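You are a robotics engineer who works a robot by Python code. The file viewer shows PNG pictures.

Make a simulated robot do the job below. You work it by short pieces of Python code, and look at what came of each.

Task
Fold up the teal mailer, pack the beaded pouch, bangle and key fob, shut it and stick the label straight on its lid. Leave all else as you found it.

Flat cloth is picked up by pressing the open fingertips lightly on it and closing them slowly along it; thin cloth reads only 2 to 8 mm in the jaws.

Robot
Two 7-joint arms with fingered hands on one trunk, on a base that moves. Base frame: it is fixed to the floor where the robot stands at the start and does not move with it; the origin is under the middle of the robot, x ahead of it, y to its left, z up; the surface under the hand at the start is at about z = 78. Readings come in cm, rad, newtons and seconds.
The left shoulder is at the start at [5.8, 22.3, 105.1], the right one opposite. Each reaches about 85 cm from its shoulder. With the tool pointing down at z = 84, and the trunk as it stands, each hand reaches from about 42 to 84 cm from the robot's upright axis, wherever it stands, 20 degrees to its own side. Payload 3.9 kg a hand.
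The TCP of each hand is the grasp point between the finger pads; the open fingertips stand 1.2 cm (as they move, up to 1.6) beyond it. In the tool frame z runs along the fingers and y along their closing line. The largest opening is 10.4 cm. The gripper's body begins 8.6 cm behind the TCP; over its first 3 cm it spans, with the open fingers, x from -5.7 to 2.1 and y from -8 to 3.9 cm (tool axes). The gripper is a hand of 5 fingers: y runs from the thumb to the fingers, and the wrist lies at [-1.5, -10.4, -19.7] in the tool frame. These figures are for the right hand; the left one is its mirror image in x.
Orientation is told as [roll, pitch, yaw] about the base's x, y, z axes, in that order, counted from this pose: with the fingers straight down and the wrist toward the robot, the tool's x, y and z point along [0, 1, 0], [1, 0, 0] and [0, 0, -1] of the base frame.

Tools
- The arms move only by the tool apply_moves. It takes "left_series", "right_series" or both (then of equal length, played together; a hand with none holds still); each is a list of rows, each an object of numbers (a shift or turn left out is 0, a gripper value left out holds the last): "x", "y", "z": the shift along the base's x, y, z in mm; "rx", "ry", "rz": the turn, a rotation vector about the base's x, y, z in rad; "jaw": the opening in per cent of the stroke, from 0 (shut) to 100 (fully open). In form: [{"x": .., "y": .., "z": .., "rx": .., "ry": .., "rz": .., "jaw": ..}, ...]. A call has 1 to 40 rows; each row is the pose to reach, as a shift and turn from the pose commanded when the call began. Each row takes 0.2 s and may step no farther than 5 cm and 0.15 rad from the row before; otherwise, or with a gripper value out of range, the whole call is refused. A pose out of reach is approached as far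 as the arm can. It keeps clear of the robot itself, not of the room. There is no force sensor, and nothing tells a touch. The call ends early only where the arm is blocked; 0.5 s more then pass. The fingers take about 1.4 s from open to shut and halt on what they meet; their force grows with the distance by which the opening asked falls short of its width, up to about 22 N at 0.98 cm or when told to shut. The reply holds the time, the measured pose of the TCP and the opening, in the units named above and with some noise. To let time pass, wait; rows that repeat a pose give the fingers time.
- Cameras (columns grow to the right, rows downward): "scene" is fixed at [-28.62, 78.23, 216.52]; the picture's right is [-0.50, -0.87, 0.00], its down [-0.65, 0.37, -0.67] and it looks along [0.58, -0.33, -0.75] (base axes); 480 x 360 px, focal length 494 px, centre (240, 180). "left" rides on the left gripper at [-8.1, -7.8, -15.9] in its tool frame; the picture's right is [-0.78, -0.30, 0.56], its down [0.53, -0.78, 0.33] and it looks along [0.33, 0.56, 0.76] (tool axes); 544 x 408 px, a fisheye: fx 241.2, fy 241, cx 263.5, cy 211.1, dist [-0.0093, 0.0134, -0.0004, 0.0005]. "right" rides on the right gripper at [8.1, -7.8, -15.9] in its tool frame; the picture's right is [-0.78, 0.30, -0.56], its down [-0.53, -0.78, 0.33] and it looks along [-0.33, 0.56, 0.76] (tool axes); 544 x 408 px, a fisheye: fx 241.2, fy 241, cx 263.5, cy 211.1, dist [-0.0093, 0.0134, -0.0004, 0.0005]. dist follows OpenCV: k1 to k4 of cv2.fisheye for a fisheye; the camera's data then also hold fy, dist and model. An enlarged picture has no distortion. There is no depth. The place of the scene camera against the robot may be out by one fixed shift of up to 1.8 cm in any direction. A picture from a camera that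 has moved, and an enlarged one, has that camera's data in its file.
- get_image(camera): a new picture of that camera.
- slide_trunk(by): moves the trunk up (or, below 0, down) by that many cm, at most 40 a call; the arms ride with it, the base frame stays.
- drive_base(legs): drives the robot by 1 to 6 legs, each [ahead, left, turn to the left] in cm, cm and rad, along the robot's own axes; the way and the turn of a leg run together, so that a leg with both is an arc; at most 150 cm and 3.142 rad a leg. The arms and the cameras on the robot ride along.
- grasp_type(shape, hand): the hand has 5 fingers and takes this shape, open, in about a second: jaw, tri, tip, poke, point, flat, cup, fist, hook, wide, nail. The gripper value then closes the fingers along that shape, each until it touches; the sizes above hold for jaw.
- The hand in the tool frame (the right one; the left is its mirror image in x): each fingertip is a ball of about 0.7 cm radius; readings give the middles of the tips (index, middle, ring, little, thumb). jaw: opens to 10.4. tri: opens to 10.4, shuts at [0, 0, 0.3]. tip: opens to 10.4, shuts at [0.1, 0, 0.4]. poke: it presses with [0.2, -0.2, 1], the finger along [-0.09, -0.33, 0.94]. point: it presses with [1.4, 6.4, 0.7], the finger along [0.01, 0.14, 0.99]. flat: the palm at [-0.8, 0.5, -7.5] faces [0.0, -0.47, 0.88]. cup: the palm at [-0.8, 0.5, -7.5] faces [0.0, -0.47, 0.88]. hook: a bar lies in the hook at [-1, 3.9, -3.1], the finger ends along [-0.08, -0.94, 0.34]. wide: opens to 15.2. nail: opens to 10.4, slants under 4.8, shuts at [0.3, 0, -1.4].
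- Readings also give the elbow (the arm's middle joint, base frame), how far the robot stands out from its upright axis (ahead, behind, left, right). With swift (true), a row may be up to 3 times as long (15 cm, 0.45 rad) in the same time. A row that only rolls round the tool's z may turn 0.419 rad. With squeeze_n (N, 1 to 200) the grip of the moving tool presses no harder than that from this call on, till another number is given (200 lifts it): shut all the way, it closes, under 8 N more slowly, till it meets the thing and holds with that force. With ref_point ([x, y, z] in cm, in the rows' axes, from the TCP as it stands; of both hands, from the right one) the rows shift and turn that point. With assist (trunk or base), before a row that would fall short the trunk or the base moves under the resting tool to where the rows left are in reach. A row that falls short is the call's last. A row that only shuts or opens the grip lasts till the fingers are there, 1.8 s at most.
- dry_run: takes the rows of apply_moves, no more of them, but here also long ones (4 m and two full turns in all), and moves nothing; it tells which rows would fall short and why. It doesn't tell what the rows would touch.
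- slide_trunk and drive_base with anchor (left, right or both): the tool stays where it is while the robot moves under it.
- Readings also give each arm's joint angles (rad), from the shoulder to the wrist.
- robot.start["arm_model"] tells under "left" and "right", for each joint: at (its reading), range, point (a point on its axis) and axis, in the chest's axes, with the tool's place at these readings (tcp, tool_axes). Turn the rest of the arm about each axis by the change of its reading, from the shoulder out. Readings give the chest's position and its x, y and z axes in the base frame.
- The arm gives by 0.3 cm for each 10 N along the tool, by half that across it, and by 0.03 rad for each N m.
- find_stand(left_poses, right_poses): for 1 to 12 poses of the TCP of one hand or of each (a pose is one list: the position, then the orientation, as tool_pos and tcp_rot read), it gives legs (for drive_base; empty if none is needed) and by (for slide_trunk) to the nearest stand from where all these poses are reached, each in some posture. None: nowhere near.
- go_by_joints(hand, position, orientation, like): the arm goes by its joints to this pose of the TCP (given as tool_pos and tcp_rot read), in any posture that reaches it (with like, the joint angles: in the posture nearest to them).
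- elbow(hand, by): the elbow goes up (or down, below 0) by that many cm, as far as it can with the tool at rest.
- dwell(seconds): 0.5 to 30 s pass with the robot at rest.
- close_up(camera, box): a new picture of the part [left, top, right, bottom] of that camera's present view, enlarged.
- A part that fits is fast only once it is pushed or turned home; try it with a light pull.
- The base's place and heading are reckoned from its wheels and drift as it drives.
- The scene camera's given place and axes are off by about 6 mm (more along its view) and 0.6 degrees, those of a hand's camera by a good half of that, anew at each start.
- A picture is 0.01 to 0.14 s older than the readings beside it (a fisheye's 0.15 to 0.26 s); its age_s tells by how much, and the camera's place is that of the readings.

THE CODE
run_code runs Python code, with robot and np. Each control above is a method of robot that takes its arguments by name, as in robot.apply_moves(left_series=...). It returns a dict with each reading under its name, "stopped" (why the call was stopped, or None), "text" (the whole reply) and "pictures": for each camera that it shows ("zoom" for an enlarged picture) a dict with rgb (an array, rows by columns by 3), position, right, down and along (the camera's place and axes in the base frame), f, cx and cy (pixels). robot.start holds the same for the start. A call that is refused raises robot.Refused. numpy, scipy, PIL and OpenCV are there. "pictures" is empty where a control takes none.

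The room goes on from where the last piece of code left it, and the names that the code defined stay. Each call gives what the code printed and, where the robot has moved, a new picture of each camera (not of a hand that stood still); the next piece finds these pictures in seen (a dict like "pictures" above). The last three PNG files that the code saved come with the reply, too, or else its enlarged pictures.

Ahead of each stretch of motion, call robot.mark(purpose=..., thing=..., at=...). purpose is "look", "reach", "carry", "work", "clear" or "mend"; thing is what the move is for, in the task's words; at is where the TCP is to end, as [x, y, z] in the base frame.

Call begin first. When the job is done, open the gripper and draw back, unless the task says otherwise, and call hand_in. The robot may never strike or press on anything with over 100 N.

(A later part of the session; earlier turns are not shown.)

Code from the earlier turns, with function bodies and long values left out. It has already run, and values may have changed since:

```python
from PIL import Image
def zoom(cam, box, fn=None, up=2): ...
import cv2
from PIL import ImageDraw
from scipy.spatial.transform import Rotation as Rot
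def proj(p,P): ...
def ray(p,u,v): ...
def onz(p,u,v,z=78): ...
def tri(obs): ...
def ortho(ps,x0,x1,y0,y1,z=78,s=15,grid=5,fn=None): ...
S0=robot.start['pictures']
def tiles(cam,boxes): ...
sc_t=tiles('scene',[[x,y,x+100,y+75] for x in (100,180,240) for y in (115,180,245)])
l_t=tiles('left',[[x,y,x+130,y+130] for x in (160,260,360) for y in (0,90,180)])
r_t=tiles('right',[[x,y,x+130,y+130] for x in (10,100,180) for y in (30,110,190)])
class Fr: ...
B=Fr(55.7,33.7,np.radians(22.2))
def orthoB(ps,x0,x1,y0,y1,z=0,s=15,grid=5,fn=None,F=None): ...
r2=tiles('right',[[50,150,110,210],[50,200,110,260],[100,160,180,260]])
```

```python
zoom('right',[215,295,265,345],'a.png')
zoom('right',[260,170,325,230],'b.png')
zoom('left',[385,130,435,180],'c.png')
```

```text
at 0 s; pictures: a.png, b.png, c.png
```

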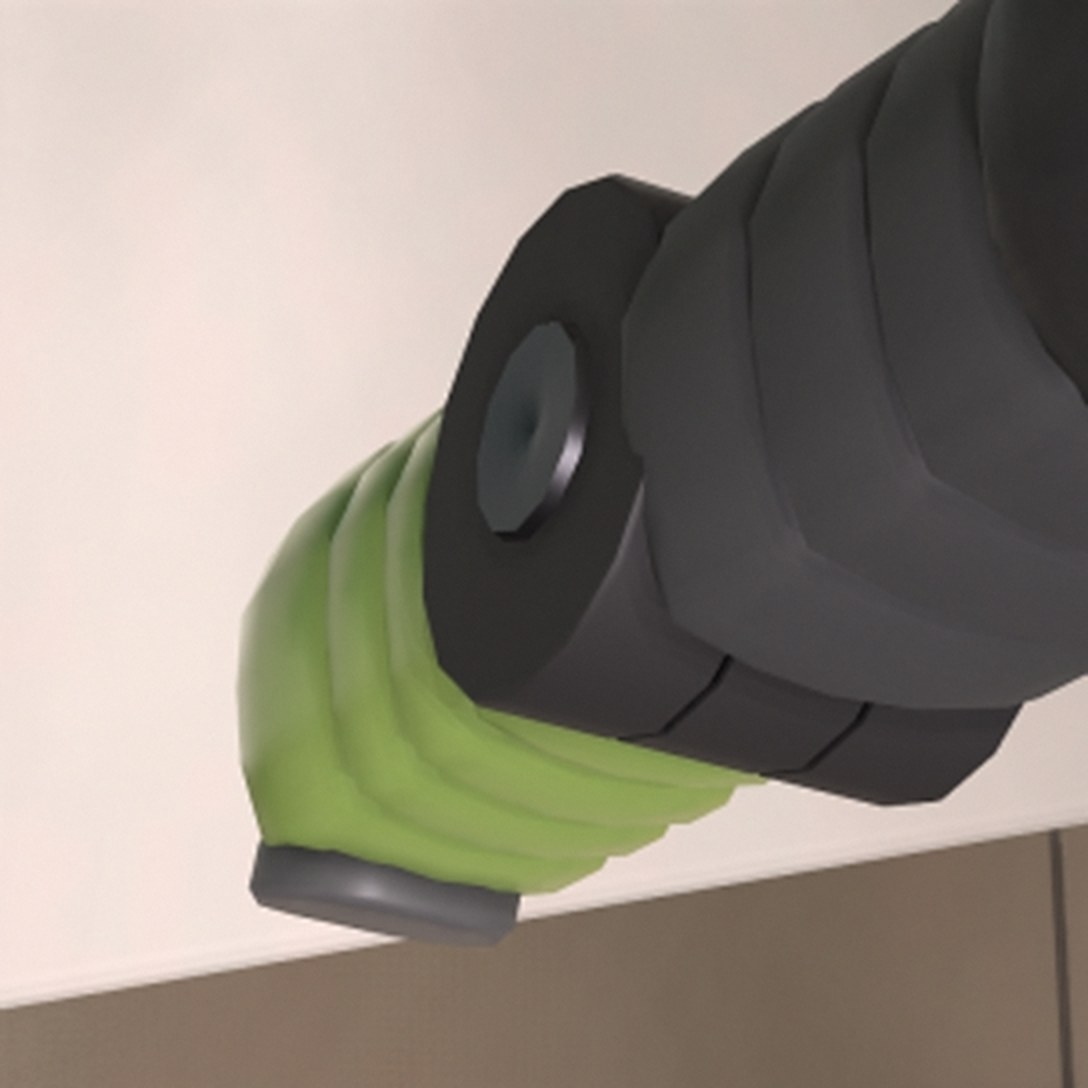

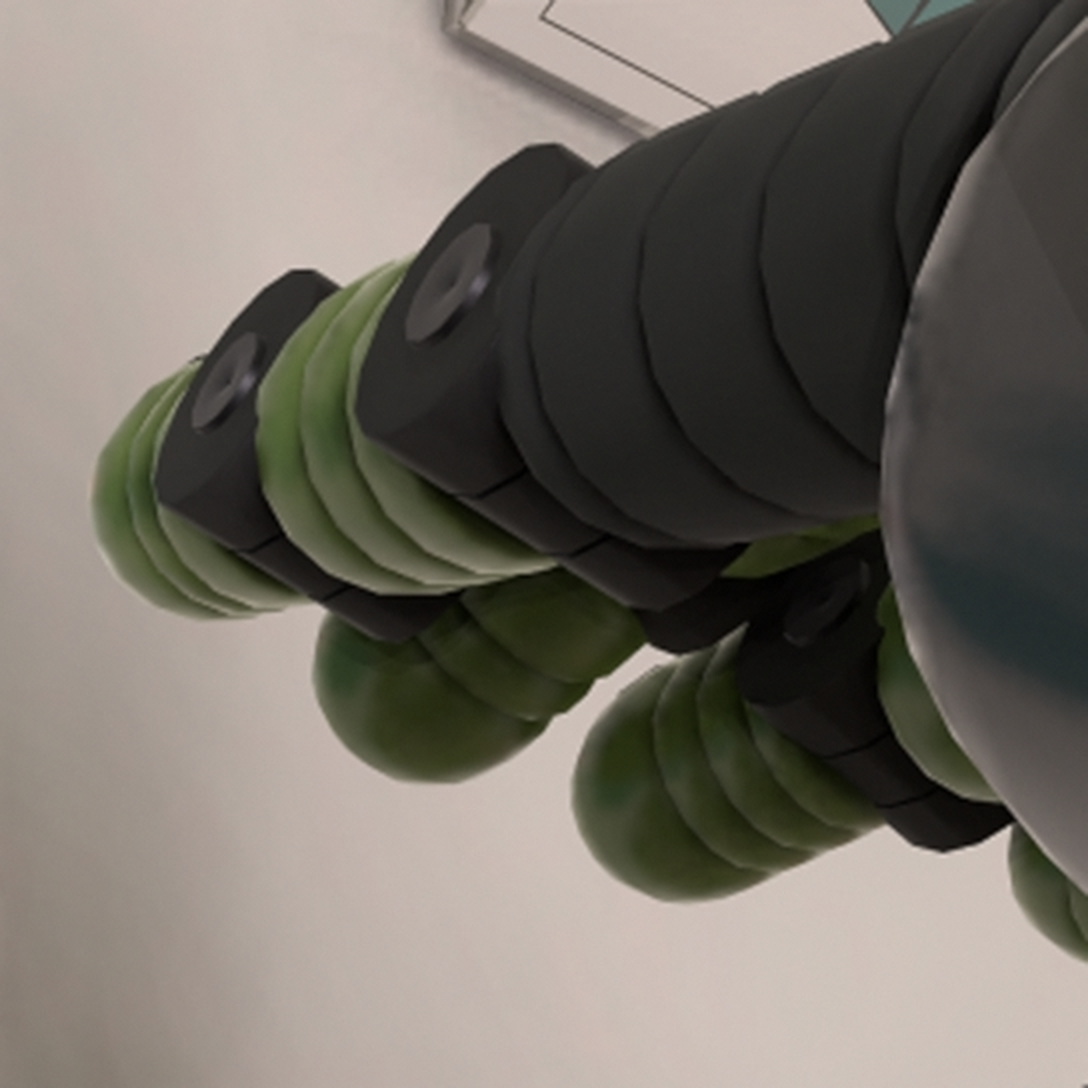

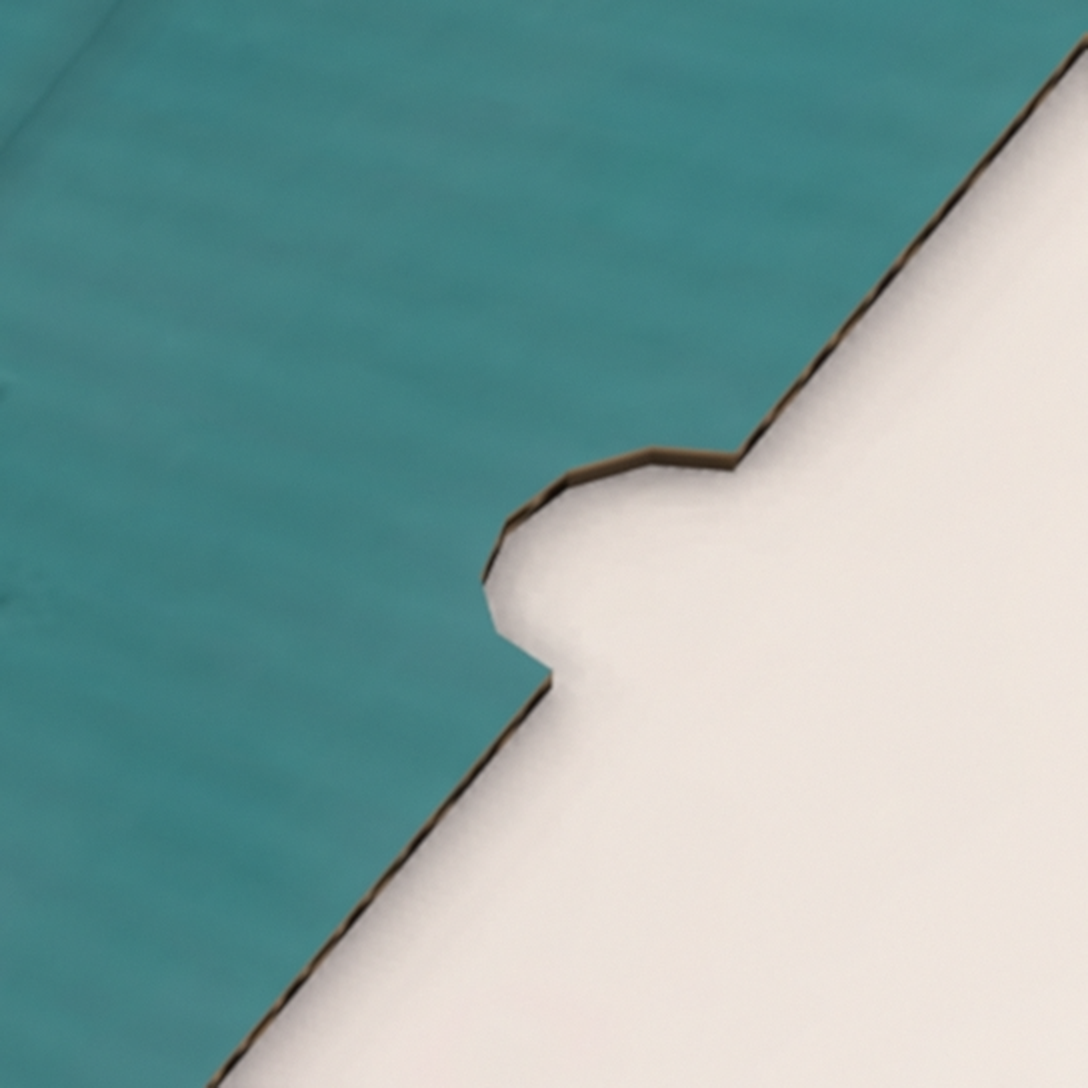

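```python
zoom('scene',[295,110,375,175],'a.png')
zoom('scene',[240,130,320,195],'b.png')
zoom('scene',[280,160,480,360],'c.png')
```

```text
at 0 s; pictures: a.png, b.png, c.png
```

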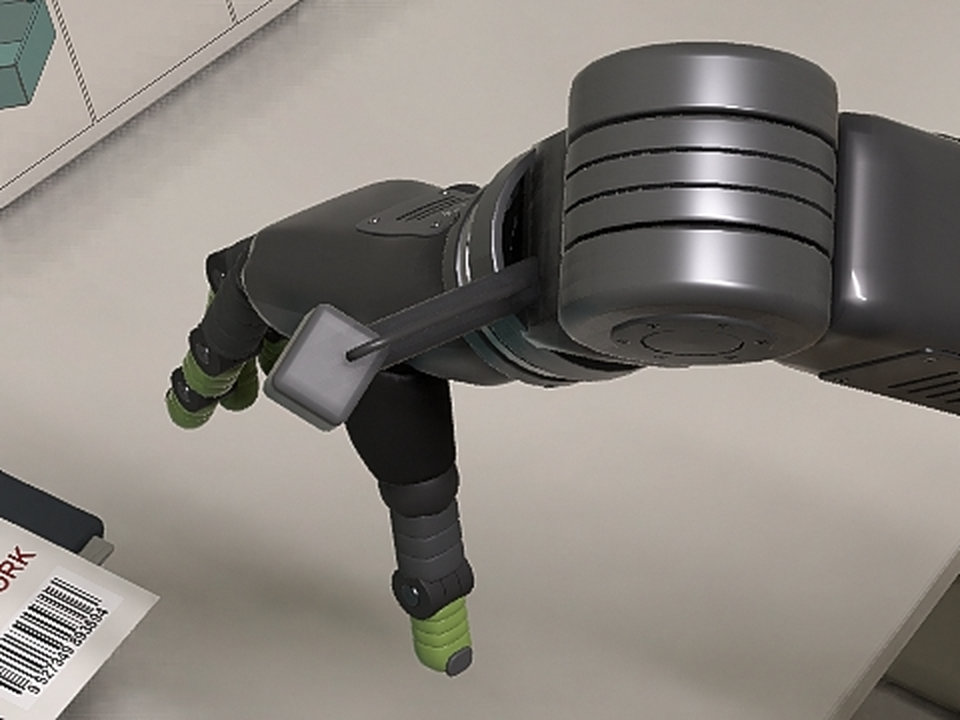

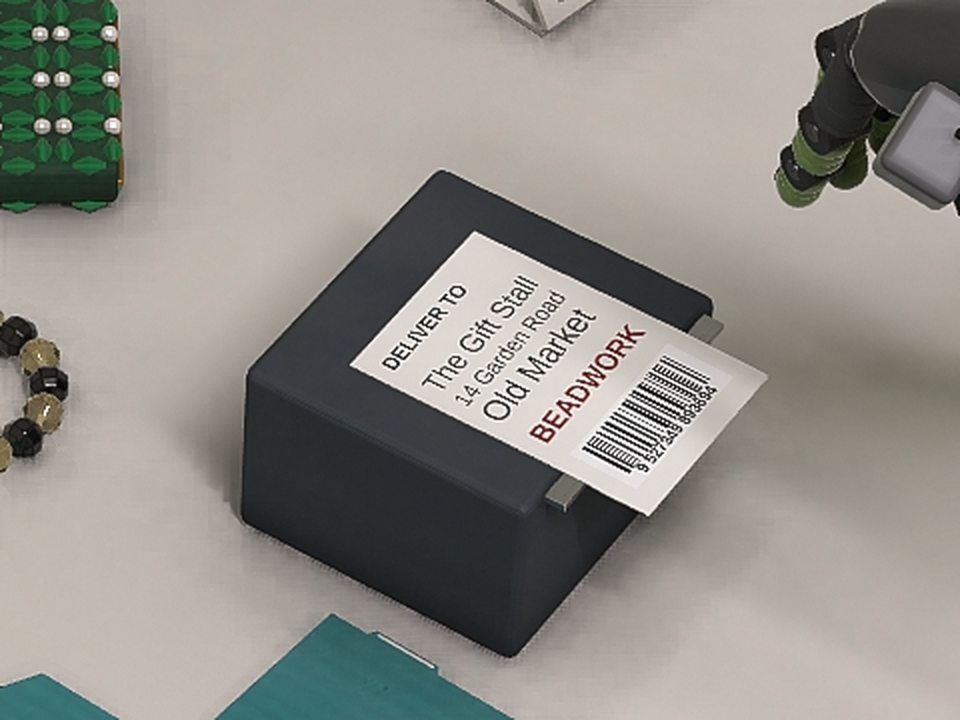

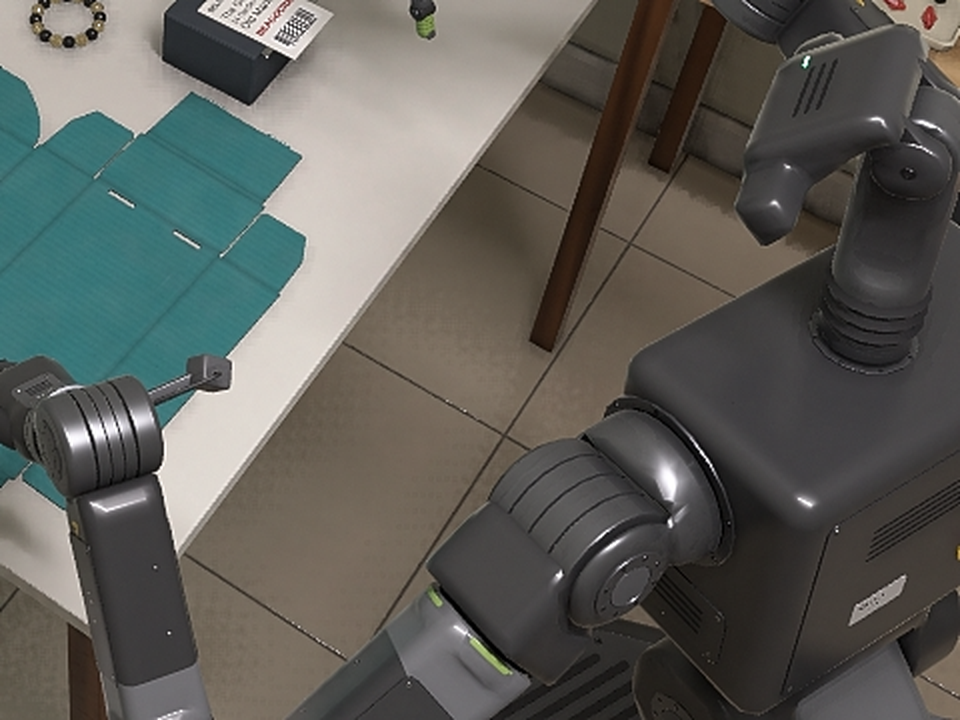

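```python
import time
from scipy.optimize import least_squares
R0=np.array([[0,1,0],[1,0,0],[0,0,-1]],float).T
def Rtool(rpy): return Rot.from_euler('xyz',rpy).as_matrix()@R0
def rpy_of(R): return Rot.from_matrix(R@R0.T).as_euler('xyz')
# points picked in the three ortho pictures (s=13, x1=95,y1=70)
def oxy(u,v): return np.array([95-v/13,70-u/13,78.0])
pts={ 'lidFR':[(489,111),(457,110),(459,108)], 'flapR1':[(577,116),(544,112),(546,111)], 'inR_back':[(788,305),(756,298),(760,300)],
 'inR_front':[(853,473),(823,464),(827,468)],'earR':[(784,582),(755,574),(759,580)],'lidFL':[(231,213),(203,213),(201,212)],
 'flapL':[(169,278),(143,277),None],'inL_front':[(213,727),(190,722),None],'earL':[(215,451),(189,447),None],'frontR':[(708,639),(679,631),(683,635)]}
for k,(a,b,c) in pts.items():
    if c is None: continue
    ul=proj(S0['left'],oxy(*b)); ur=proj(S0['right'],oxy(*c))
    X,e=tri([(S0['left'],*ul),(S0['right'],*ur)]); print(k,X.round(2),B.l(X).round(2),np.round(e,2))
pz1=zoom('right',[215,295,265,345]); pz2=zoom('scene',[320,150,346,176],'a.png'); 
st=robot.start
Rr=Rtool(st['right_tcp_rot']); tips=np.array(st['right_fingertips'])@Rr.T+st['right_tool_pos']
print(tips)
print(proj(pz1,tips[4])*2, proj(pz2,tips[4])*2)
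pz3=zoom('left',[255,295,305,345],'b.png')
Rl=Rtool(st['left_tcp_rot']); tipsl=np.array(st['left_fingertips'])@Rl.T+st['left_tool_pos']
print(proj(pz3,tipsl[4])*2)
pz4=zoom('scene',[300,128,328,156],'c.png'); print(proj(pz4,tips[:4])*2)
```

```text
lidFR [86.86 34.82 77.84] [ 29.28 -10.74  -0.16] [0.01 0.01]
flapR1 [86.62 28.1  77.86] [ 26.51 -16.87  -0.14] [0.02 0.02]
inR_back [72.15 11.65 77.83] [  6.9  -26.63  -0.17] [0.15 0.15]
inR_front [59.19  6.51 77.93] [ -7.04 -26.49  -0.07] [0.21 0.21]
earR [50.6  11.79 78.01] [-1.300e+01 -1.836e+01  1.000e-02] [0.28 0.28]
lidFL [78.61 54.4  78.05] [29.03 10.51  0.05] [0.05 0.05]
frontR [46.32 17.61 77.95] [-14.77 -11.35  -0.05] [0.22 0.22]
[[ 63.83023247   0.68354896  99.68307075]
 [ 63.87846528  -0.91683688  99.51622117]
 [ 63.89723969  -2.63587307 100.00963994]
 [ 63.65766664  -4.10185129 101.90281522]
 [ 52.10986527   0.23543002  99.77571055]]
[426.16641486 594.07267347] [266.56620344 541.95024573]
[793.71382713 627.94989346]
[[206.57813976 517.33395323]
 [303.85053002 481.56437109]
 [414.40286631 408.21472876]
 [532.67398629 275.92280149]]
at 0 s; pictures: a.png, b.png, c.png
```

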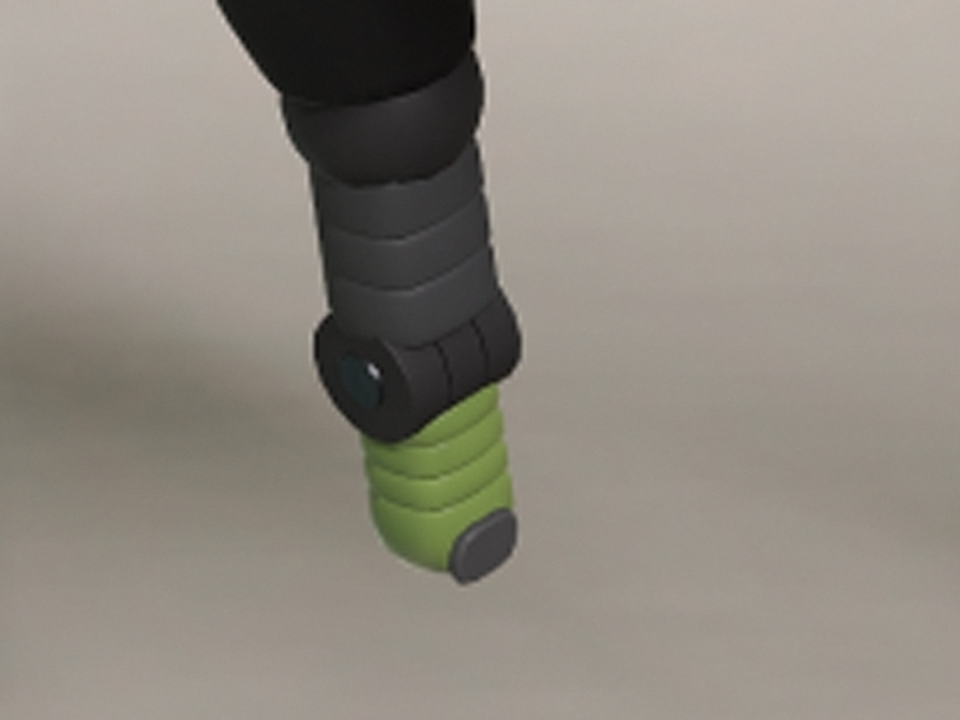

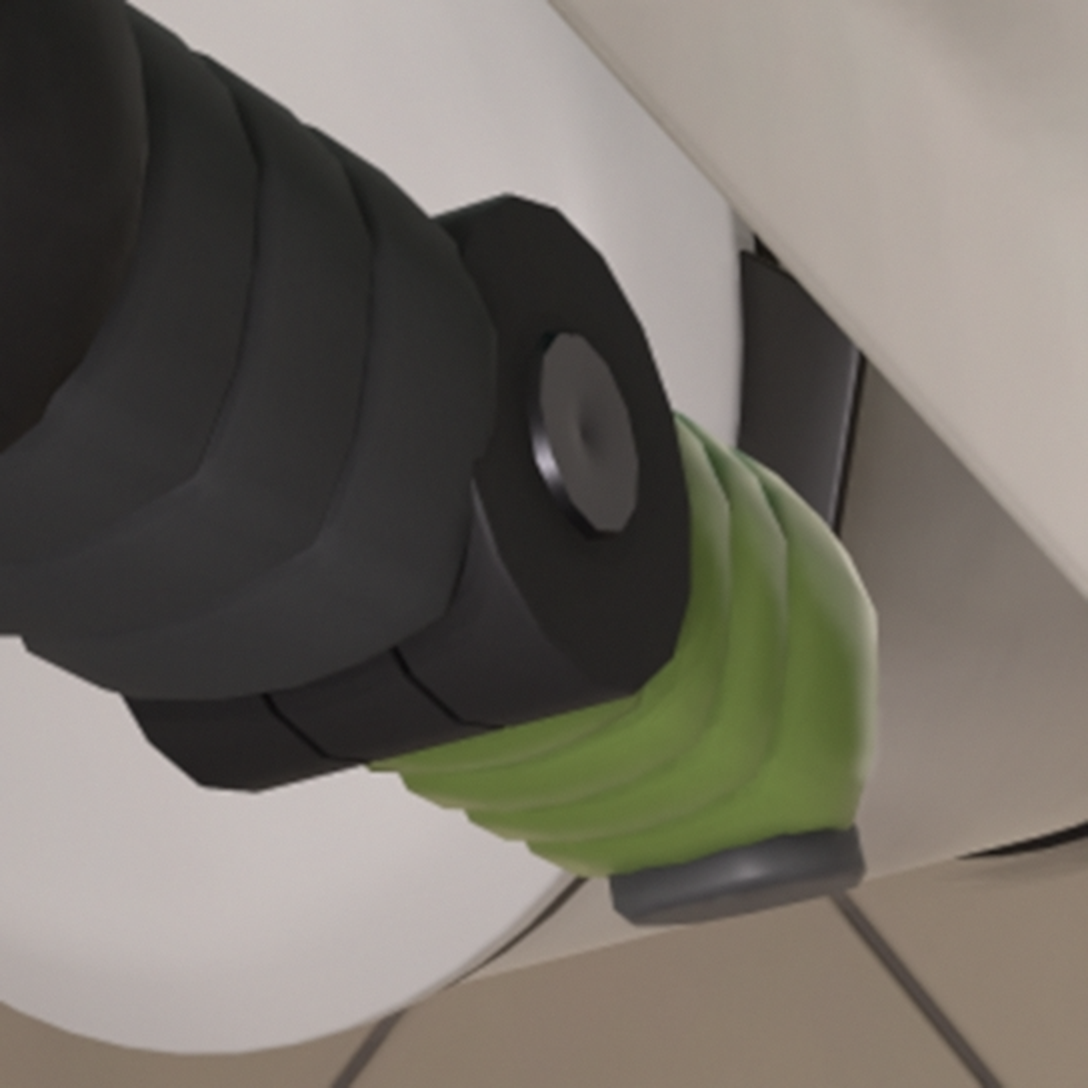

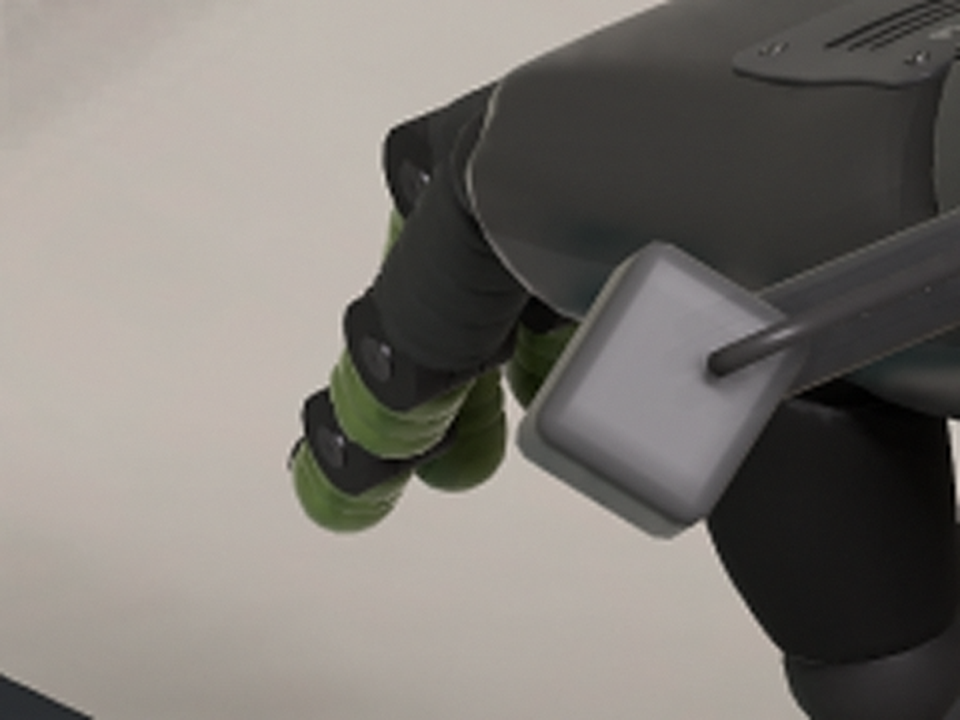

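```python
obs=[]
for k,(a,b,c) in pts.items():
    X=oxy(*b) if c is None else (oxy(*b)+oxy(*c))/2
    obs.append((S0['scene'],proj(S0['scene'],oxy(*a)),X,1))
def asray(p,uv): return ray(p,*uv)
obs+= [(pz2,np.array([441,510])/2,tips[4],1),(pz4,np.array([342,483])/2,tips[0],1),(pz4,np.array([458,443])/2,tips[1],1)]
def fixcam(p,c):
    q=dict(p); Rm=Rot.from_rotvec(c[3:]).as_matrix()
    q['position']=np.asarray(p['position'])+c[:3]
    for k in ('right','down','along'): q[k]=Rm@np.asarray(p[k])
    return q
def res(c):
    r=[]
    for p,uv,X,w in obs:
        q=fixcam(p,c); r+=list(np.cross(X-q['position'],ray(q,*uv))/0.12*w)
    return r+list(c[:3]/1.2)+list(c[3:]/0.01)
sol=least_squares(res,np.zeros(6)); SC=sol.x; print(SC, np.round(np.array(res(SC))[:-6].reshape(-1,3)*0.12,2))
q2=fixcam(pz2,SC); print(proj(q2,tips[4])*2)
def tool(X): return (X-np.array(st['right_tool_pos']))@Rr
# local shift so the ball centre matches
for nm,a,b in [('nail ctr',(385,912),(484,547)),('pin',(530,430),(361,382)),('nail cornerA',(255,890),(463,582)),('nail cornerB',(505,940),(512,518))]:
    X,e=tri([(pz1,a[0]/2,a[1]/2),(q2,b[0]/2,b[1]/2)]); print(nm,tool(X).round(2),np.round(e,2))
X,e=tri([(pz1,410/2,690/2),(q2,441/2,510/2)]); print(tool(X),e)
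```

```text
[0.30585077 0.06231223 0.29061007 0.00769934 0.00195448 0.00959993] [[-0.05 -0.06 -0.02]
 [-0.09  0.07 -0.1 ]
 [-0.01  0.06 -0.04]
 [ 0.03  0.06 -0.01]
 [-0.01 -0.07  0.03]
 [-0.05 -0.12 -0.02]
 [ 0.09 -0.08  0.08]
 [ 0.01  0.11 -0.01]
 [-0.01  0.07 -0.02]
 [-0.08  0.   -0.04]
 [-0.02  0.06 -0.05]
 [ 0.18 -0.06  0.19]
 [ 0.01 -0.03  0.02]]
[435.19469394 505.64027589]
nail ctr [ 0.1  -6.93 -0.16] [0.11 0.11]
pin [ 1.19 -5.54 -2.21] [0.07 0.07]
nail cornerA [ 0.43 -7.    0.21] [0.07 0.07]
nail cornerB [-0.29 -6.88 -0.41] [0.1 0.1]
[ 0.26149557 -6.22879704 -0.18278405] [0.051790804839941966, 0.05179080483991692]
at 0 s; pictures: none, as the robot has not moved
```

```python
pr=zoom('right',[260,170,325,230]); q4=fixcam(pz4,SC)
for nm,a,b in [('DIP',(226,382),(335,447)),('PIP',(447,283),(378,357)),('ball',(215,500),(342,483))]:
    X,e=tri([(pr,a[0]/2,a[1]/2),(q4,b[0]/2,b[1]/2)]); print(nm,tool(X).round(2),np.round(e,2))
AM=st['arm_model']
def fk(h,q):
    m=AM[h]; R=np.eye(3); t=np.zeros(3); P=[];A=[]
    for i in range(7):
        p=np.array(m['point'][i]); a=np.array(m['axis'][i]); a=a/np.linalg.norm(a)
        P.append(R@p+t); A.append(R@a)
        Ri=Rot.from_rotvec(a*(q[i]-m['at'][i])).as_matrix()
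        t=t+R@(p-Ri@p); R=R@Ri
    return R@np.array(m['tcp'])+t, R@np.array(m['tool_axes']).T, np.array(P), np.array(A)
for h in ('left','right'):
    p,R,P,A=fk(h,np.zeros(7)); print(h,p.round(1),R.round(2),P.round(1),A.round(2),sep='\n')
print(robot.start['text'])
# table edges in B
for nm,u,v in [('FL',207,1297),('BL',157,148),('F2',1270,1249),('B2',1399,92)]:
    print(nm,(42-v/20,35-u/20))
p=zoom('scene',[90,220,290,360],'a.png')
p=zoom('left',[200,230,544,408],'b.png')
p=zoom('scene',[340,60,480,220],'c.png')
```

```text
DIP [ 1.57  5.28 -1.42] [0.08 0.08]
PIP [ 1.9   4.24 -4.04] [0.07 0.07]
ball [0.27 6.62 1.  ] [0.1 0.1]
left
[  0.4  20.8 -84.9]
[[-0.   0.8 -0.6]
 [ 1.   0.   0. ]
 [ 0.  -0.6 -0.8]]
[[  3.8  15.1   0.1]
 [  3.9  22.1   0.1]
 [  3.9  22.1  -9.7]
 [  5.9  22.2 -32.7]
 [  3.9  22.2 -42.3]
 [  3.9  22.2 -62.9]
 [  4.   22.2 -68.4]]
[[ 0. -1. -0.]
 [ 1.  0.  0.]
 [-0. -0.  1.]
 [ 0. -1. -0.]
 [-0. -0.  1.]
 [ 0. -1. -0.]
 [-0. -0.  1.]]
right
[  0.4 -20.9 -85. ]
[[-0.   0.8 -0.6]
 [ 1.   0.   0. ]
 [ 0.  -0.6 -0.8]]
[[  3.9 -15.6   0. ]
 [  3.9 -22.5  -0. ]
 [  3.9 -22.5  -9.8]
 [  5.9 -22.5 -32.8]
 [  3.9 -22.4 -42.4]
 [  3.9 -22.4 -63. ]
 [  4.  -22.4 -68.5]]
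[[ 0. -1. -0.]
 [-1. -0. -0.]
 [ 0.  0. -1.]
 [ 0. -1. -0.]
 [ 0.  0. -1.]
 [ 0. -1. -0.]
 [ 0.  0. -1.]]
time_s: 0.0
left_tool_pos: [35.93, 46.72, 90.14]
left_tcp_rot: [-0.001, 0.001, 0.001]
left_opening: 10.38
left_shape: jaw
left_fingertips: [[-0.64, 5.79, 0.3], [1.03, 5.88, 0.38], [2.82, 6.0, -0.01], [4.2, 5.72, -1.9], [-0.07, -5.87, 0.15]]
left_joint angles: [-0.065, 1.025, 0.871, 2.178, 1.246, -1.696, 0.162]
left_elbow: [3.68, 51.02, 89.49]
right_tool_pos: [57.98, 0.15, 99.99]
right_tcp_rot: [-0.002, 0.001, -0.001]
right_opening: 10.36
right_shape: jaw
right_fingertips: [[0.54, 5.85, 0.3], [-1.06, 5.9, 0.47], [-2.78, 5.92, -0.02], [-4.25, 5.68, -1.91], [0.08, -5.87, 0.22]]
right_joint angles: [1.728, 0.187, -1.072, 1.501, 0.881, -1.81, 1.059]
right_elbow: [38.36, -26.7, 105.82]
trunk travel left (down, up): [-17.5, 21.6]
robot x, y, heading: [-0.06, -0.04, 0.006]
stands out: [65.6, 42.4, 58.2, 33.8]
chest position: [2.03, 0.17, 105.64]
chest axes: [[0.9858, -0.0003, -0.1678], [0.0, 1.0, -0.002], [0.1678, 0.002, 0.9858]]
FL (-22.849999999999994, 24.65)
BL (34.6, 27.15)
F2 (-20.450000000000003, -28.5)
B2 (37.4, -34.95)
at 0 s; pictures: a.png, b.png, c.png
```

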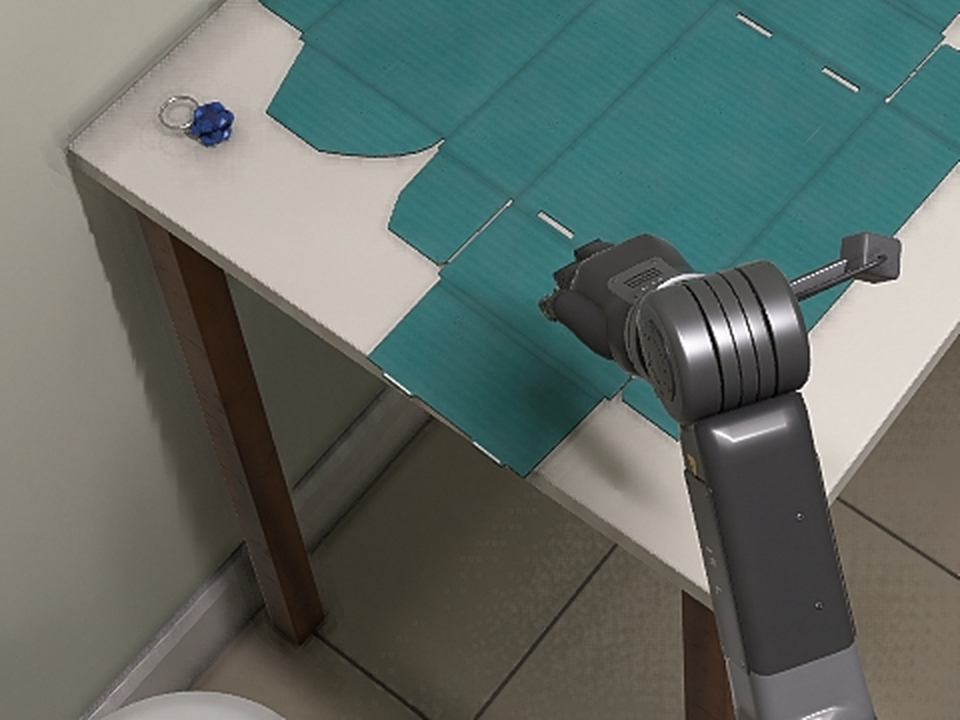

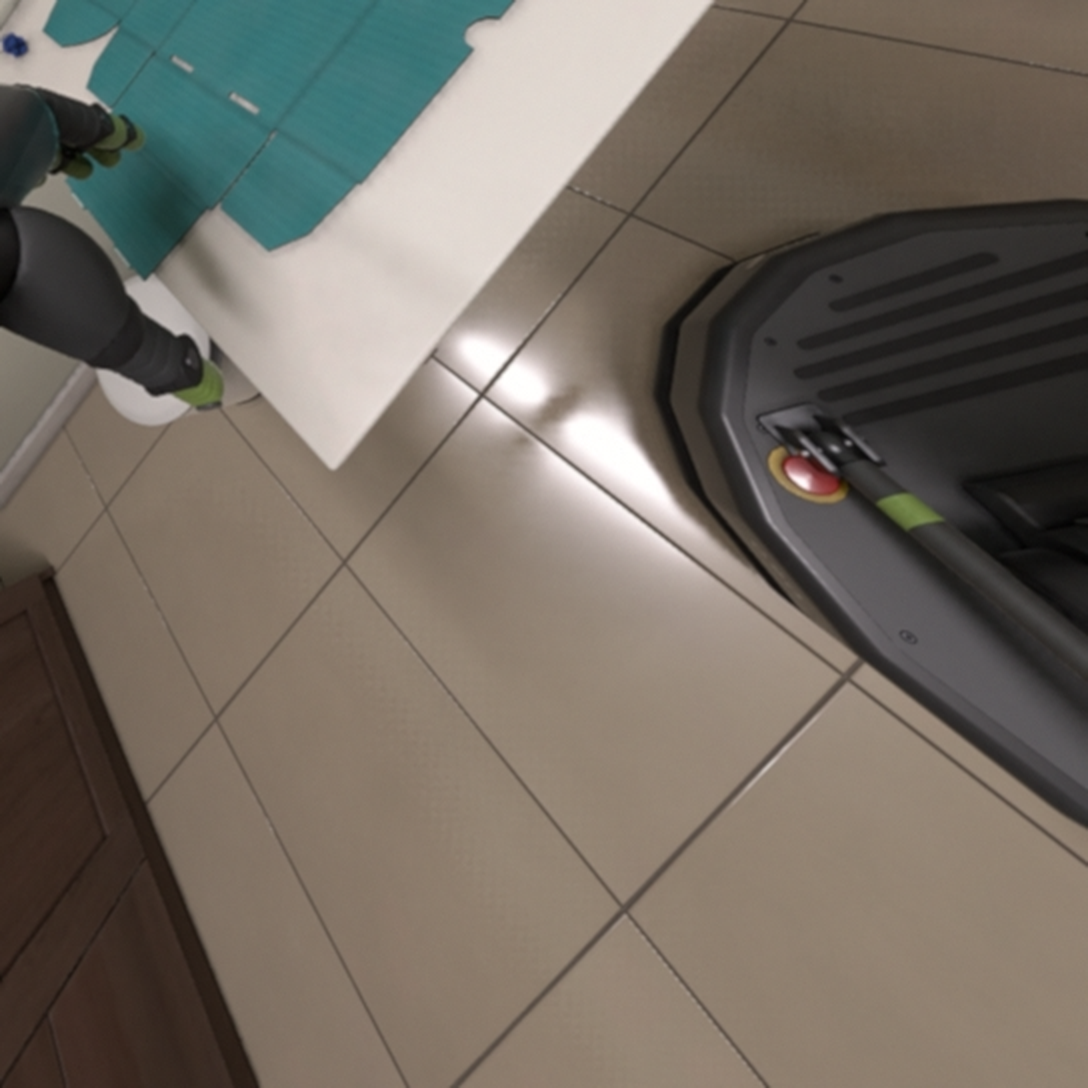

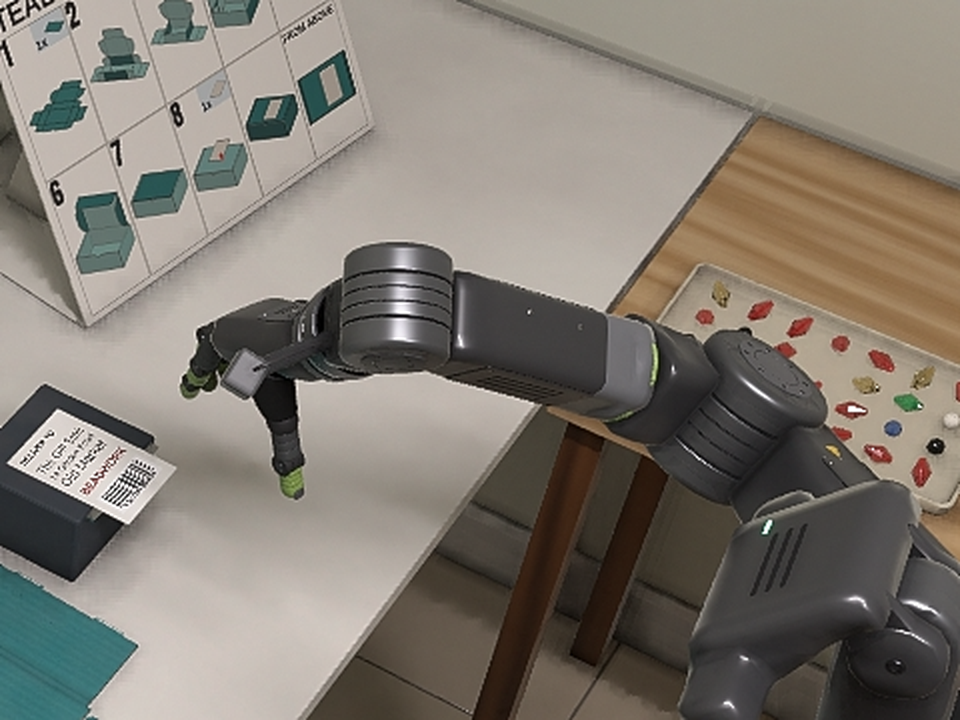

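```python
ZT=77.8
c0=B.w([-22.85,24.65,0]); T=Fr(c0[0],c0[1],np.radians(24.75),ZT)
B0=Fr(55.7,33.7,np.radians(22.2),ZT)
c=T.w([10.5,-14,0]); B1=Fr(c[0],c[1],T.a,ZT)
def unit(v): v=np.asarray(v,float); return v/np.linalg.norm(v)
def Rx(d): return Rot.from_euler('x',d,degrees=True).as_matrix()
def Ry(d): return Rot.from_euler('y',d,degrees=True).as_matrix()
def Rz(d): return Rot.from_euler('z',d,degrees=True).as_matrix()
def ori(yaw=0,pitch=0,roll=0):
    # pitch>0: fingers swing forward/up from straight down; roll about the tool z; yaw about vertical
    return Rz(yaw)@Ry(-pitch)@R0@Rz(roll)
def mir(h,p):
    p=np.array(p,float)
    if h=='left': p[...,0]*=-1
    return p
def tipsjaw(h,o):
    s=o/10.4
    a=np.array([[0.6,0.7,0.4],[-1.1,0.7,0.4],[-2.7,0.8,0],[-4.2,1,-1.2],[0,-0.8,0.3]])
    b=np.array([[0.6,5.9,0.3],[-1.1,5.9,0.4],[-2.8,6,0],[-4.3,5.7,-1.9],[0,-5.95,0.2]])
    return mir(h,a+(b-a)*s)
def at(pt_tool,P,R): return (np.asarray(P,float)-R@np.asarray(pt_tool,float),R)
def fkf(h,q):
    m=AM[h]; R=np.eye(3); t=np.zeros(3); P=np.zeros((7,3));A=np.zeros((7,3))
    for i in range(7):
        p=PT[h][i]; a=AX[h][i]; P[i]=R@p+t; A[i]=R@a
        th=q[i]-m['at'][i]; K=KK[h][i]; Ri=np.eye(3)+np.sin(th)*K+(1-np.cos(th))*K@K
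        t=t+R@(p-Ri@p); R=R@Ri
    return R@np.array(m['tcp'])+t, R@np.array(m['tool_axes']).T, P, A
PT={h:np.array(AM[h]['point']) for h in AM}; AX={h:np.array([unit(a) for a in AM[h]['axis']]) for h in AM}
KK={h:[np.array([[0,-a[2],a[1]],[a[2],0,-a[0]],[-a[1],a[0],0]]) for a in AX[h]] for h in AM}
RG=np.array(AM['left']['range']); QM=RG.mean(1); QH=(RG[:,1]-RG[:,0])/2
def ik(h,p,R,q0,chest,it=60,ns=0.15):
    cp,cR=chest; p=cR.T@(p-cp); R=cR.T@R; q=np.array(q0,float)
    for k in range(it):
        pp,RR,P,A=fkf(h,q); e=np.r_[(p-pp)/30,Rot.from_matrix(R@RR.T).as_rotvec()]
        J=np.r_[np.cross(A,pp-P).T/30,A.T]; Ji=J.T@np.linalg.inv(J@J.T+1e-3*np.eye(6))
        u=(q-QM)/QH; g=-ns*u**5 if k<it-10 else 0*u
        dq=Ji@e+(np.eye(7)-Ji@J)@g; n=np.abs(dq).max()
        q=np.clip(q+dq*min(1,0.3/max(n,1e-9)),RG[:,0],RG[:,1])
    pp,RR,P,A=fkf(h,q)
    return q,np.linalg.norm(p-pp)+30*Rot.from_matrix(R@RR.T).magnitude(),(cR@P.T).T+cp
def chest_at(xy,hd,dz=0):
    R=Rz(np.degrees(hd))@np.array(st['chest axes']).T
    return np.array([xy[0],xy[1],0])+Rz(np.degrees(hd))@np.array([2.05,0.2,105.64+dz]),R
# key poses (box frame)
tl=tipsjaw('left',10.4)
def front_pose(th,R,y=7,r=5.5):
    t=np.radians(th); P=np.array([-7.5-r*np.cos(t)-0.85*np.sin(t),y,0.1+r*np.sin(t)-0.85*np.cos(t)]); return at(tl[4],P,R)
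def back_pose(th,r=6.2,y=8.5,slope=8):
    R=ori(-90,90+25-slope,180); Rw=Ry(-th)
    R=ori(-90,90,180); R=Rx(-(25-slope))@R
    P=np.array([7.5,0,0.1])+Rw@np.array([r,y,-0.85]); return at(tl[0],P,Rw@R)
def side_pose(th,pitch,r=12.5):
    t=np.radians(th); P=np.array([0,11.55+r*np.cos(t)+0.85*np.sin(t),0.1+r*np.sin(t)-0.85*np.cos(t)]); return at(tl[1],P,ori(-90,pitch))
print(back_pose(0)[1].round(2))
seqL=[('f0',front_pose(-15,ori(-45,55))),('f60',front_pose(60,ori(-45,55))),('f120',front_pose(120,ori(-45,55))),
 ('mid',(np.array([0,25,10]),ori(-80,70,90))),('b0',back_pose(0)),('b60',back_pose(60)),('b120',back_pose(120)),
 ('ear',(np.array([0,16,4.5]),ori(-90,65,90))),('s0',side_pose(-5,45)),('s45',side_pose(45,25)),('s90',side_pose(90,0)),('pinch',(np.array([0,11.2,3.5]),ori(-90,0)))]
print(ori(-90,90,90).round(2))
```

```text
[[-1.   -0.    0.  ]
 [-0.   -0.29 -0.96]
 [ 0.   -0.96  0.29]]
[[ 0. -1.  0.]
 [-0. -0. -1.]
 [ 1.  0. -0.]]
at 0 s; pictures: none, as the robot has not moved
```

```python
seqL[3]=('mid',(np.array([0,25,10]),ori(-80,70,-90))); seqL[7]=('ear',(np.array([0,16,4.5]),ori(-90,65,-90)))
def toW(F,pose): return F.w(pose[0]),F.R@pose[1]
def evalseq(h,seq,F,chest,q0,verbose=True):
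    q=np.array(q0); prev=None; out=[]
    for nm,ps in seq:
        p,R=toW(F,ps)
        if prev is not None:
            rv=Rot.from_matrix(R@prev[1].T).as_rotvec()
            for s in (0.33,0.66): q,_,_=ik(h,prev[0]+(p-prev[0])*s,Rot.from_rotvec(rv*s).as_matrix()@prev[1],q,chest,it=15)
        q,e,P=ik(h,p,R,q,chest,it=40); prev=(p,R)
        m=np.minimum(q-RG[:,0],RG[:,1]-q); out.append((e,m.min()))
        if verbose: print(f'{nm:6s} e={e:.2f} m={m.min():.2f}(j{m.argmin()+1})',q.round(2),'elbow',T.l(P[3]).round(0),'wr',T.l(P[5]).round(0))
    return out
for (x,y,hd) in [(-40,-10,0),(-38,0,-15),(-35,8,-28)]:
    w=T.w([x,y,0]); ch=chest_at(w[:2],T.a+np.radians(hd))
    print('STAND',x,y,hd)
    evalseq('left',seqL,B1,ch,st['left_joint angles'])
    evalseq('right',[('press0',(B1.l(B0.w([0,-3,1.2])),ori(40,0))),('hold',(np.array([0,-3,1.2]),ori(40,0))),('hold90',(np.array([0,-3,1.2]),ori(90,0))),('hold0',(np.array([0,-3,1.2]),ori(0,0)))],B1,ch,st['right_joint angles'])
```

```text
STAND -40 -10 0
f0     e=0.00 m=0.22(j4) [-0.05  0.33 -0.4   2.29  0.84 -0.41 -0.57] elbow [-39.  22.  -4.] wr [-14.   7.   6.]
f60    e=0.00 m=0.11(j4) [ 0.1   0.27 -0.36  2.4   0.66 -0.65 -0.29] elbow [-34.  20.  -5.] wr [-13.   7.  12.]
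f120   e=0.00 m=0.26(j4) [ 0.3   0.32 -0.39  2.25  0.69 -0.62 -0.2 ] elbow [-28.  22.  -4.] wr [-7.  7. 13.]
mid    e=0.00 m=0.49(j4) [ 0.28  0.55  0.18  2.03  1.32 -1.04  0.77] elbow [-29.  30.  -0.] wr [-3. 28. 15.]
b0     e=0.00 m=0.51(j6) [ 1.07  0.28 -0.43  0.82  1.72 -1.5   1.66] elbow [-8. 21.  9.] wr [22. 18.  9.]
b60    e=0.00 m=0.76(j2) [ 0.7   0.36 -0.27  1.41  1.7  -1.15  0.89] elbow [-17.  23.   2.] wr [12. 18.  8.]
b120   e=0.00 m=0.59(j2) [ 0.49  0.19 -0.04  1.38  1.9  -1.24 -0.42] elbow [-22.  18.  -3.] wr [ 8. 18. -1.]
ear    e=0.00 m=0.56(j4) [ 0.37  0.56 -0.16  1.96  1.26 -0.92  0.71] elbow [-27.  29.   0.] wr [ 0. 21. 11.]
s0     e=0.00 m=0.30(j6) [ 0.69  0.59 -0.23  1.    2.05 -1.7  -1.66] elbow [-19.  30.   5.] wr [11. 36.  1.]
s45    e=0.00 m=0.49(j6) [ 0.89  0.83 -0.45  1.49  2.   -1.51 -1.17] elbow [-18.  36.  11.] wr [11. 30. 20.]
s90    e=0.00 m=0.53(j6) [ 1.46  0.76 -1.    1.66  1.82 -1.47 -0.7 ] elbow [-10.  34.  22.] wr [11. 15. 33.]
pinch  e=0.00 m=0.74(j6) [ 1.36  0.62 -1.15  1.61  1.67 -1.26 -0.69] elbow [-8. 30. 18.] wr [12.  8. 23.]
press0 e=0.00 m=0.93(j6) [ 1.3   0.73 -1.08  1.48  1.27 -1.07 -0.07] elbow [-11. -53.  17.] wr [ 15. -36.  21.]
hold   e=0.00 m=0.57(j4) [ 1.28  0.68 -1.21  1.94  0.96 -1.17  0.5 ] elbow [-10. -52.  16.] wr [  3. -25.  21.]
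hold90 e=0.00 m=0.79(j6) [ 1.34  0.61 -1.19  1.6   1.66 -1.22 -0.72] elbow [ -8. -50.  17.] wr [ 12. -27.  21.]
hold0  e=0.00 m=0.46(j6) [ 1.43  0.56 -1.43  2.    0.69 -1.55  1.39] elbow [ -7. -48.  19.] wr [  0. -19.  21.]
STAND -38 0 -15
f0     e=0.00 m=0.15(j4) [-0.23  0.15 -0.46  2.36  0.13 -0.34 -0.17] elbow [-36.  27.  -4.] wr [-14.   7.   6.]
f60    e=0.00 m=0.02(j4) [-0.03  0.16 -0.49  2.49  0.01 -0.63  0.04] elbow [-30.  25.  -5.] wr [-13.   7.  12.]
f120   e=0.00 m=0.13(j4) [ 0.18  0.26 -0.46  2.39  0.07 -0.66  0.19] elbow [-22.  27.  -5.] wr [-7.  7. 13.]
mid    e=0.00 m=0.14(j4) [-0.07  0.5   0.37  2.37  1.06 -0.93  1.05] elbow [-27.  37.  -1.] wr [-3. 28. 15.]
b0     e=0.00 m=0.67(j6) [ 0.73  0.42 -0.22  1.33  1.62 -1.34  1.95] elbow [-6. 28.  3.] wr [22. 18.  9.]
b60    e=0.00 m=0.76(j4) [ 0.43  0.43 -0.13  1.76  1.53 -0.95  1.11] elbow [-14.  31.  -1.] wr [12. 18.  8.]
b120   e=0.00 m=0.59(j2) [ 0.23  0.19  0.05  1.7   1.84 -1.01 -0.37] elbow [-21.  25.  -5.] wr [ 8. 18. -1.]
ear    e=0.00 m=0.27(j4) [ 0.08  0.47  0.02  2.25  0.9  -0.91  0.97] elbow [-23.  34.  -2.] wr [ 0. 21. 11.]
s0     e=0.00 m=0.54(j6) [ 0.18  0.61  0.15  1.52  2.03 -1.47 -1.5 ] elbow [-19.  38.   1.] wr [11. 36.  1.]
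s45    e=0.00 m=0.60(j4) [ 0.38  0.94 -0.    1.92  1.91 -1.32 -0.93] elbow [-14.  44.   9.] wr [11. 30. 20.]
s90    e=0.00 m=0.54(j4) [ 1.31  0.93 -0.83  1.97  1.7  -1.41 -0.35] elbow [-1. 39. 20.] wr [11. 15. 33.]
pinch  e=0.00 m=0.64(j4) [ 1.26  0.77 -1.07  1.87  1.49 -1.2  -0.34] elbow [ 1. 35. 17.] wr [12.  8. 23.]
press0 e=0.00 m=0.88(j6) [ 1.37  0.49 -1.07  1.17  1.4  -1.12 -0.44] elbow [-15. -44.  17.] wr [ 15. -36.  21.]
hold   e=0.00 m=0.70(j4) [ 1.3   0.6  -1.2   1.81  1.14 -1.12  0.17] elbow [-18. -46.  16.] wr [  3. -25.  21.]
hold90 e=0.00 m=0.66(j6) [ 1.38  0.46 -1.19  1.4   1.75 -1.35 -0.99] elbow [-14. -43.  17.] wr [ 12. -27.  21.]
hold0  e=0.00 m=0.57(j4) [ 1.4   0.53 -1.38  1.94  0.73 -1.4   1.12] elbow [-15. -45.  18.] wr [  0. -19.  21.]
STAND -35 8 -28
f0     e=0.00 m=0.17(j4) [-0.34 -0.02 -0.54  2.34 -0.57 -0.3   0.27] elbow [-33.  30.  -2.] wr [-14.   7.   6.]
f60    e=0.00 m=0.02(j4) [-0.05  0.13 -0.68  2.49 -0.63 -0.72  0.44] elbow [-23.  30.  -5.] wr [-13.   7.  12.]
f120   e=0.00 m=0.08(j4) [ 0.17  0.27 -0.61  2.44 -0.47 -0.8   0.56] elbow [-14.  31.  -5.] wr [-7.  7. 13.]
mid    e=8.23 m=0.00(j4) [-0.39  0.45  0.43  2.51  0.71 -0.79  1.35] elbow [-25.  45.   2.] wr [-1. 29. 13.]
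b0     e=0.00 m=0.77(j6) [ 0.47  0.45 -0.02  1.65  1.49 -1.24  2.13] elbow [-3. 33. -0.] wr [22. 18.  9.]
b60    e=0.00 m=0.52(j4) [ 0.2   0.44 -0.01  2.    1.32 -0.81  1.31] elbow [-10.  36.  -2.] wr [12. 18.  8.]
b120   e=0.00 m=0.59(j2) [ 0.02  0.19  0.08  1.9   1.82 -0.77 -0.39] elbow [-19.  32.  -5.] wr [ 8. 18. -1.]
ear    e=0.00 m=0.07(j4) [-0.11  0.29  0.1   2.44  0.6  -0.94  1.09] elbow [-21.  36.  -3.] wr [ 0. 21. 11.]
s0     e=0.00 m=0.68(j4) [ 0.02  1.42 -0.64  1.83  0.19  0.79  0.68] elbow [-4. 53. 21.] wr [11. 36.  1.]
s45    e=0.00 m=0.29(j4) [ 0.06  1.93 -0.42  2.22  0.19  0.43  1.1 ] elbow [-2. 51. 38.] wr [11. 30. 20.]
s90    e=0.00 m=0.05(j2) [-0.22  2.52  0.21  2.19 -0.17  0.35  2.09] elbow [-0. 36. 51.] wr [11. 15. 33.]
pinch  e=3.95 m=0.00(j2) [-0.65  2.57  0.4   2.06 -0.16  0.1   2.07] elbow [ 8. 30. 45.] wr [13.  9. 23.]
press0 e=0.00 m=0.64(j2) [ 1.44  0.23 -1.05  0.81  1.49 -1.19 -0.78] elbow [-16. -34.  19.] wr [ 15. -36.  21.]
hold   e=0.00 m=0.85(j4) [ 1.31  0.49 -1.18  1.66  1.29 -1.13 -0.13] elbow [-23. -39.  16.] wr [  3. -25.  21.]
hold90 e=0.00 m=0.54(j6) [ 1.43  0.3  -1.23  1.2   1.81 -1.46 -1.23] elbow [-17. -36.  18.] wr [ 12. -27.  21.]
hold0  e=0.00 m=0.66(j4) [ 1.41  0.48 -1.37  1.85  0.81 -1.26  0.89] elbow [-21. -40.  18.] wr [  0. -19.  21.]
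at 0 s; pictures: none, as the robot has not moved
```

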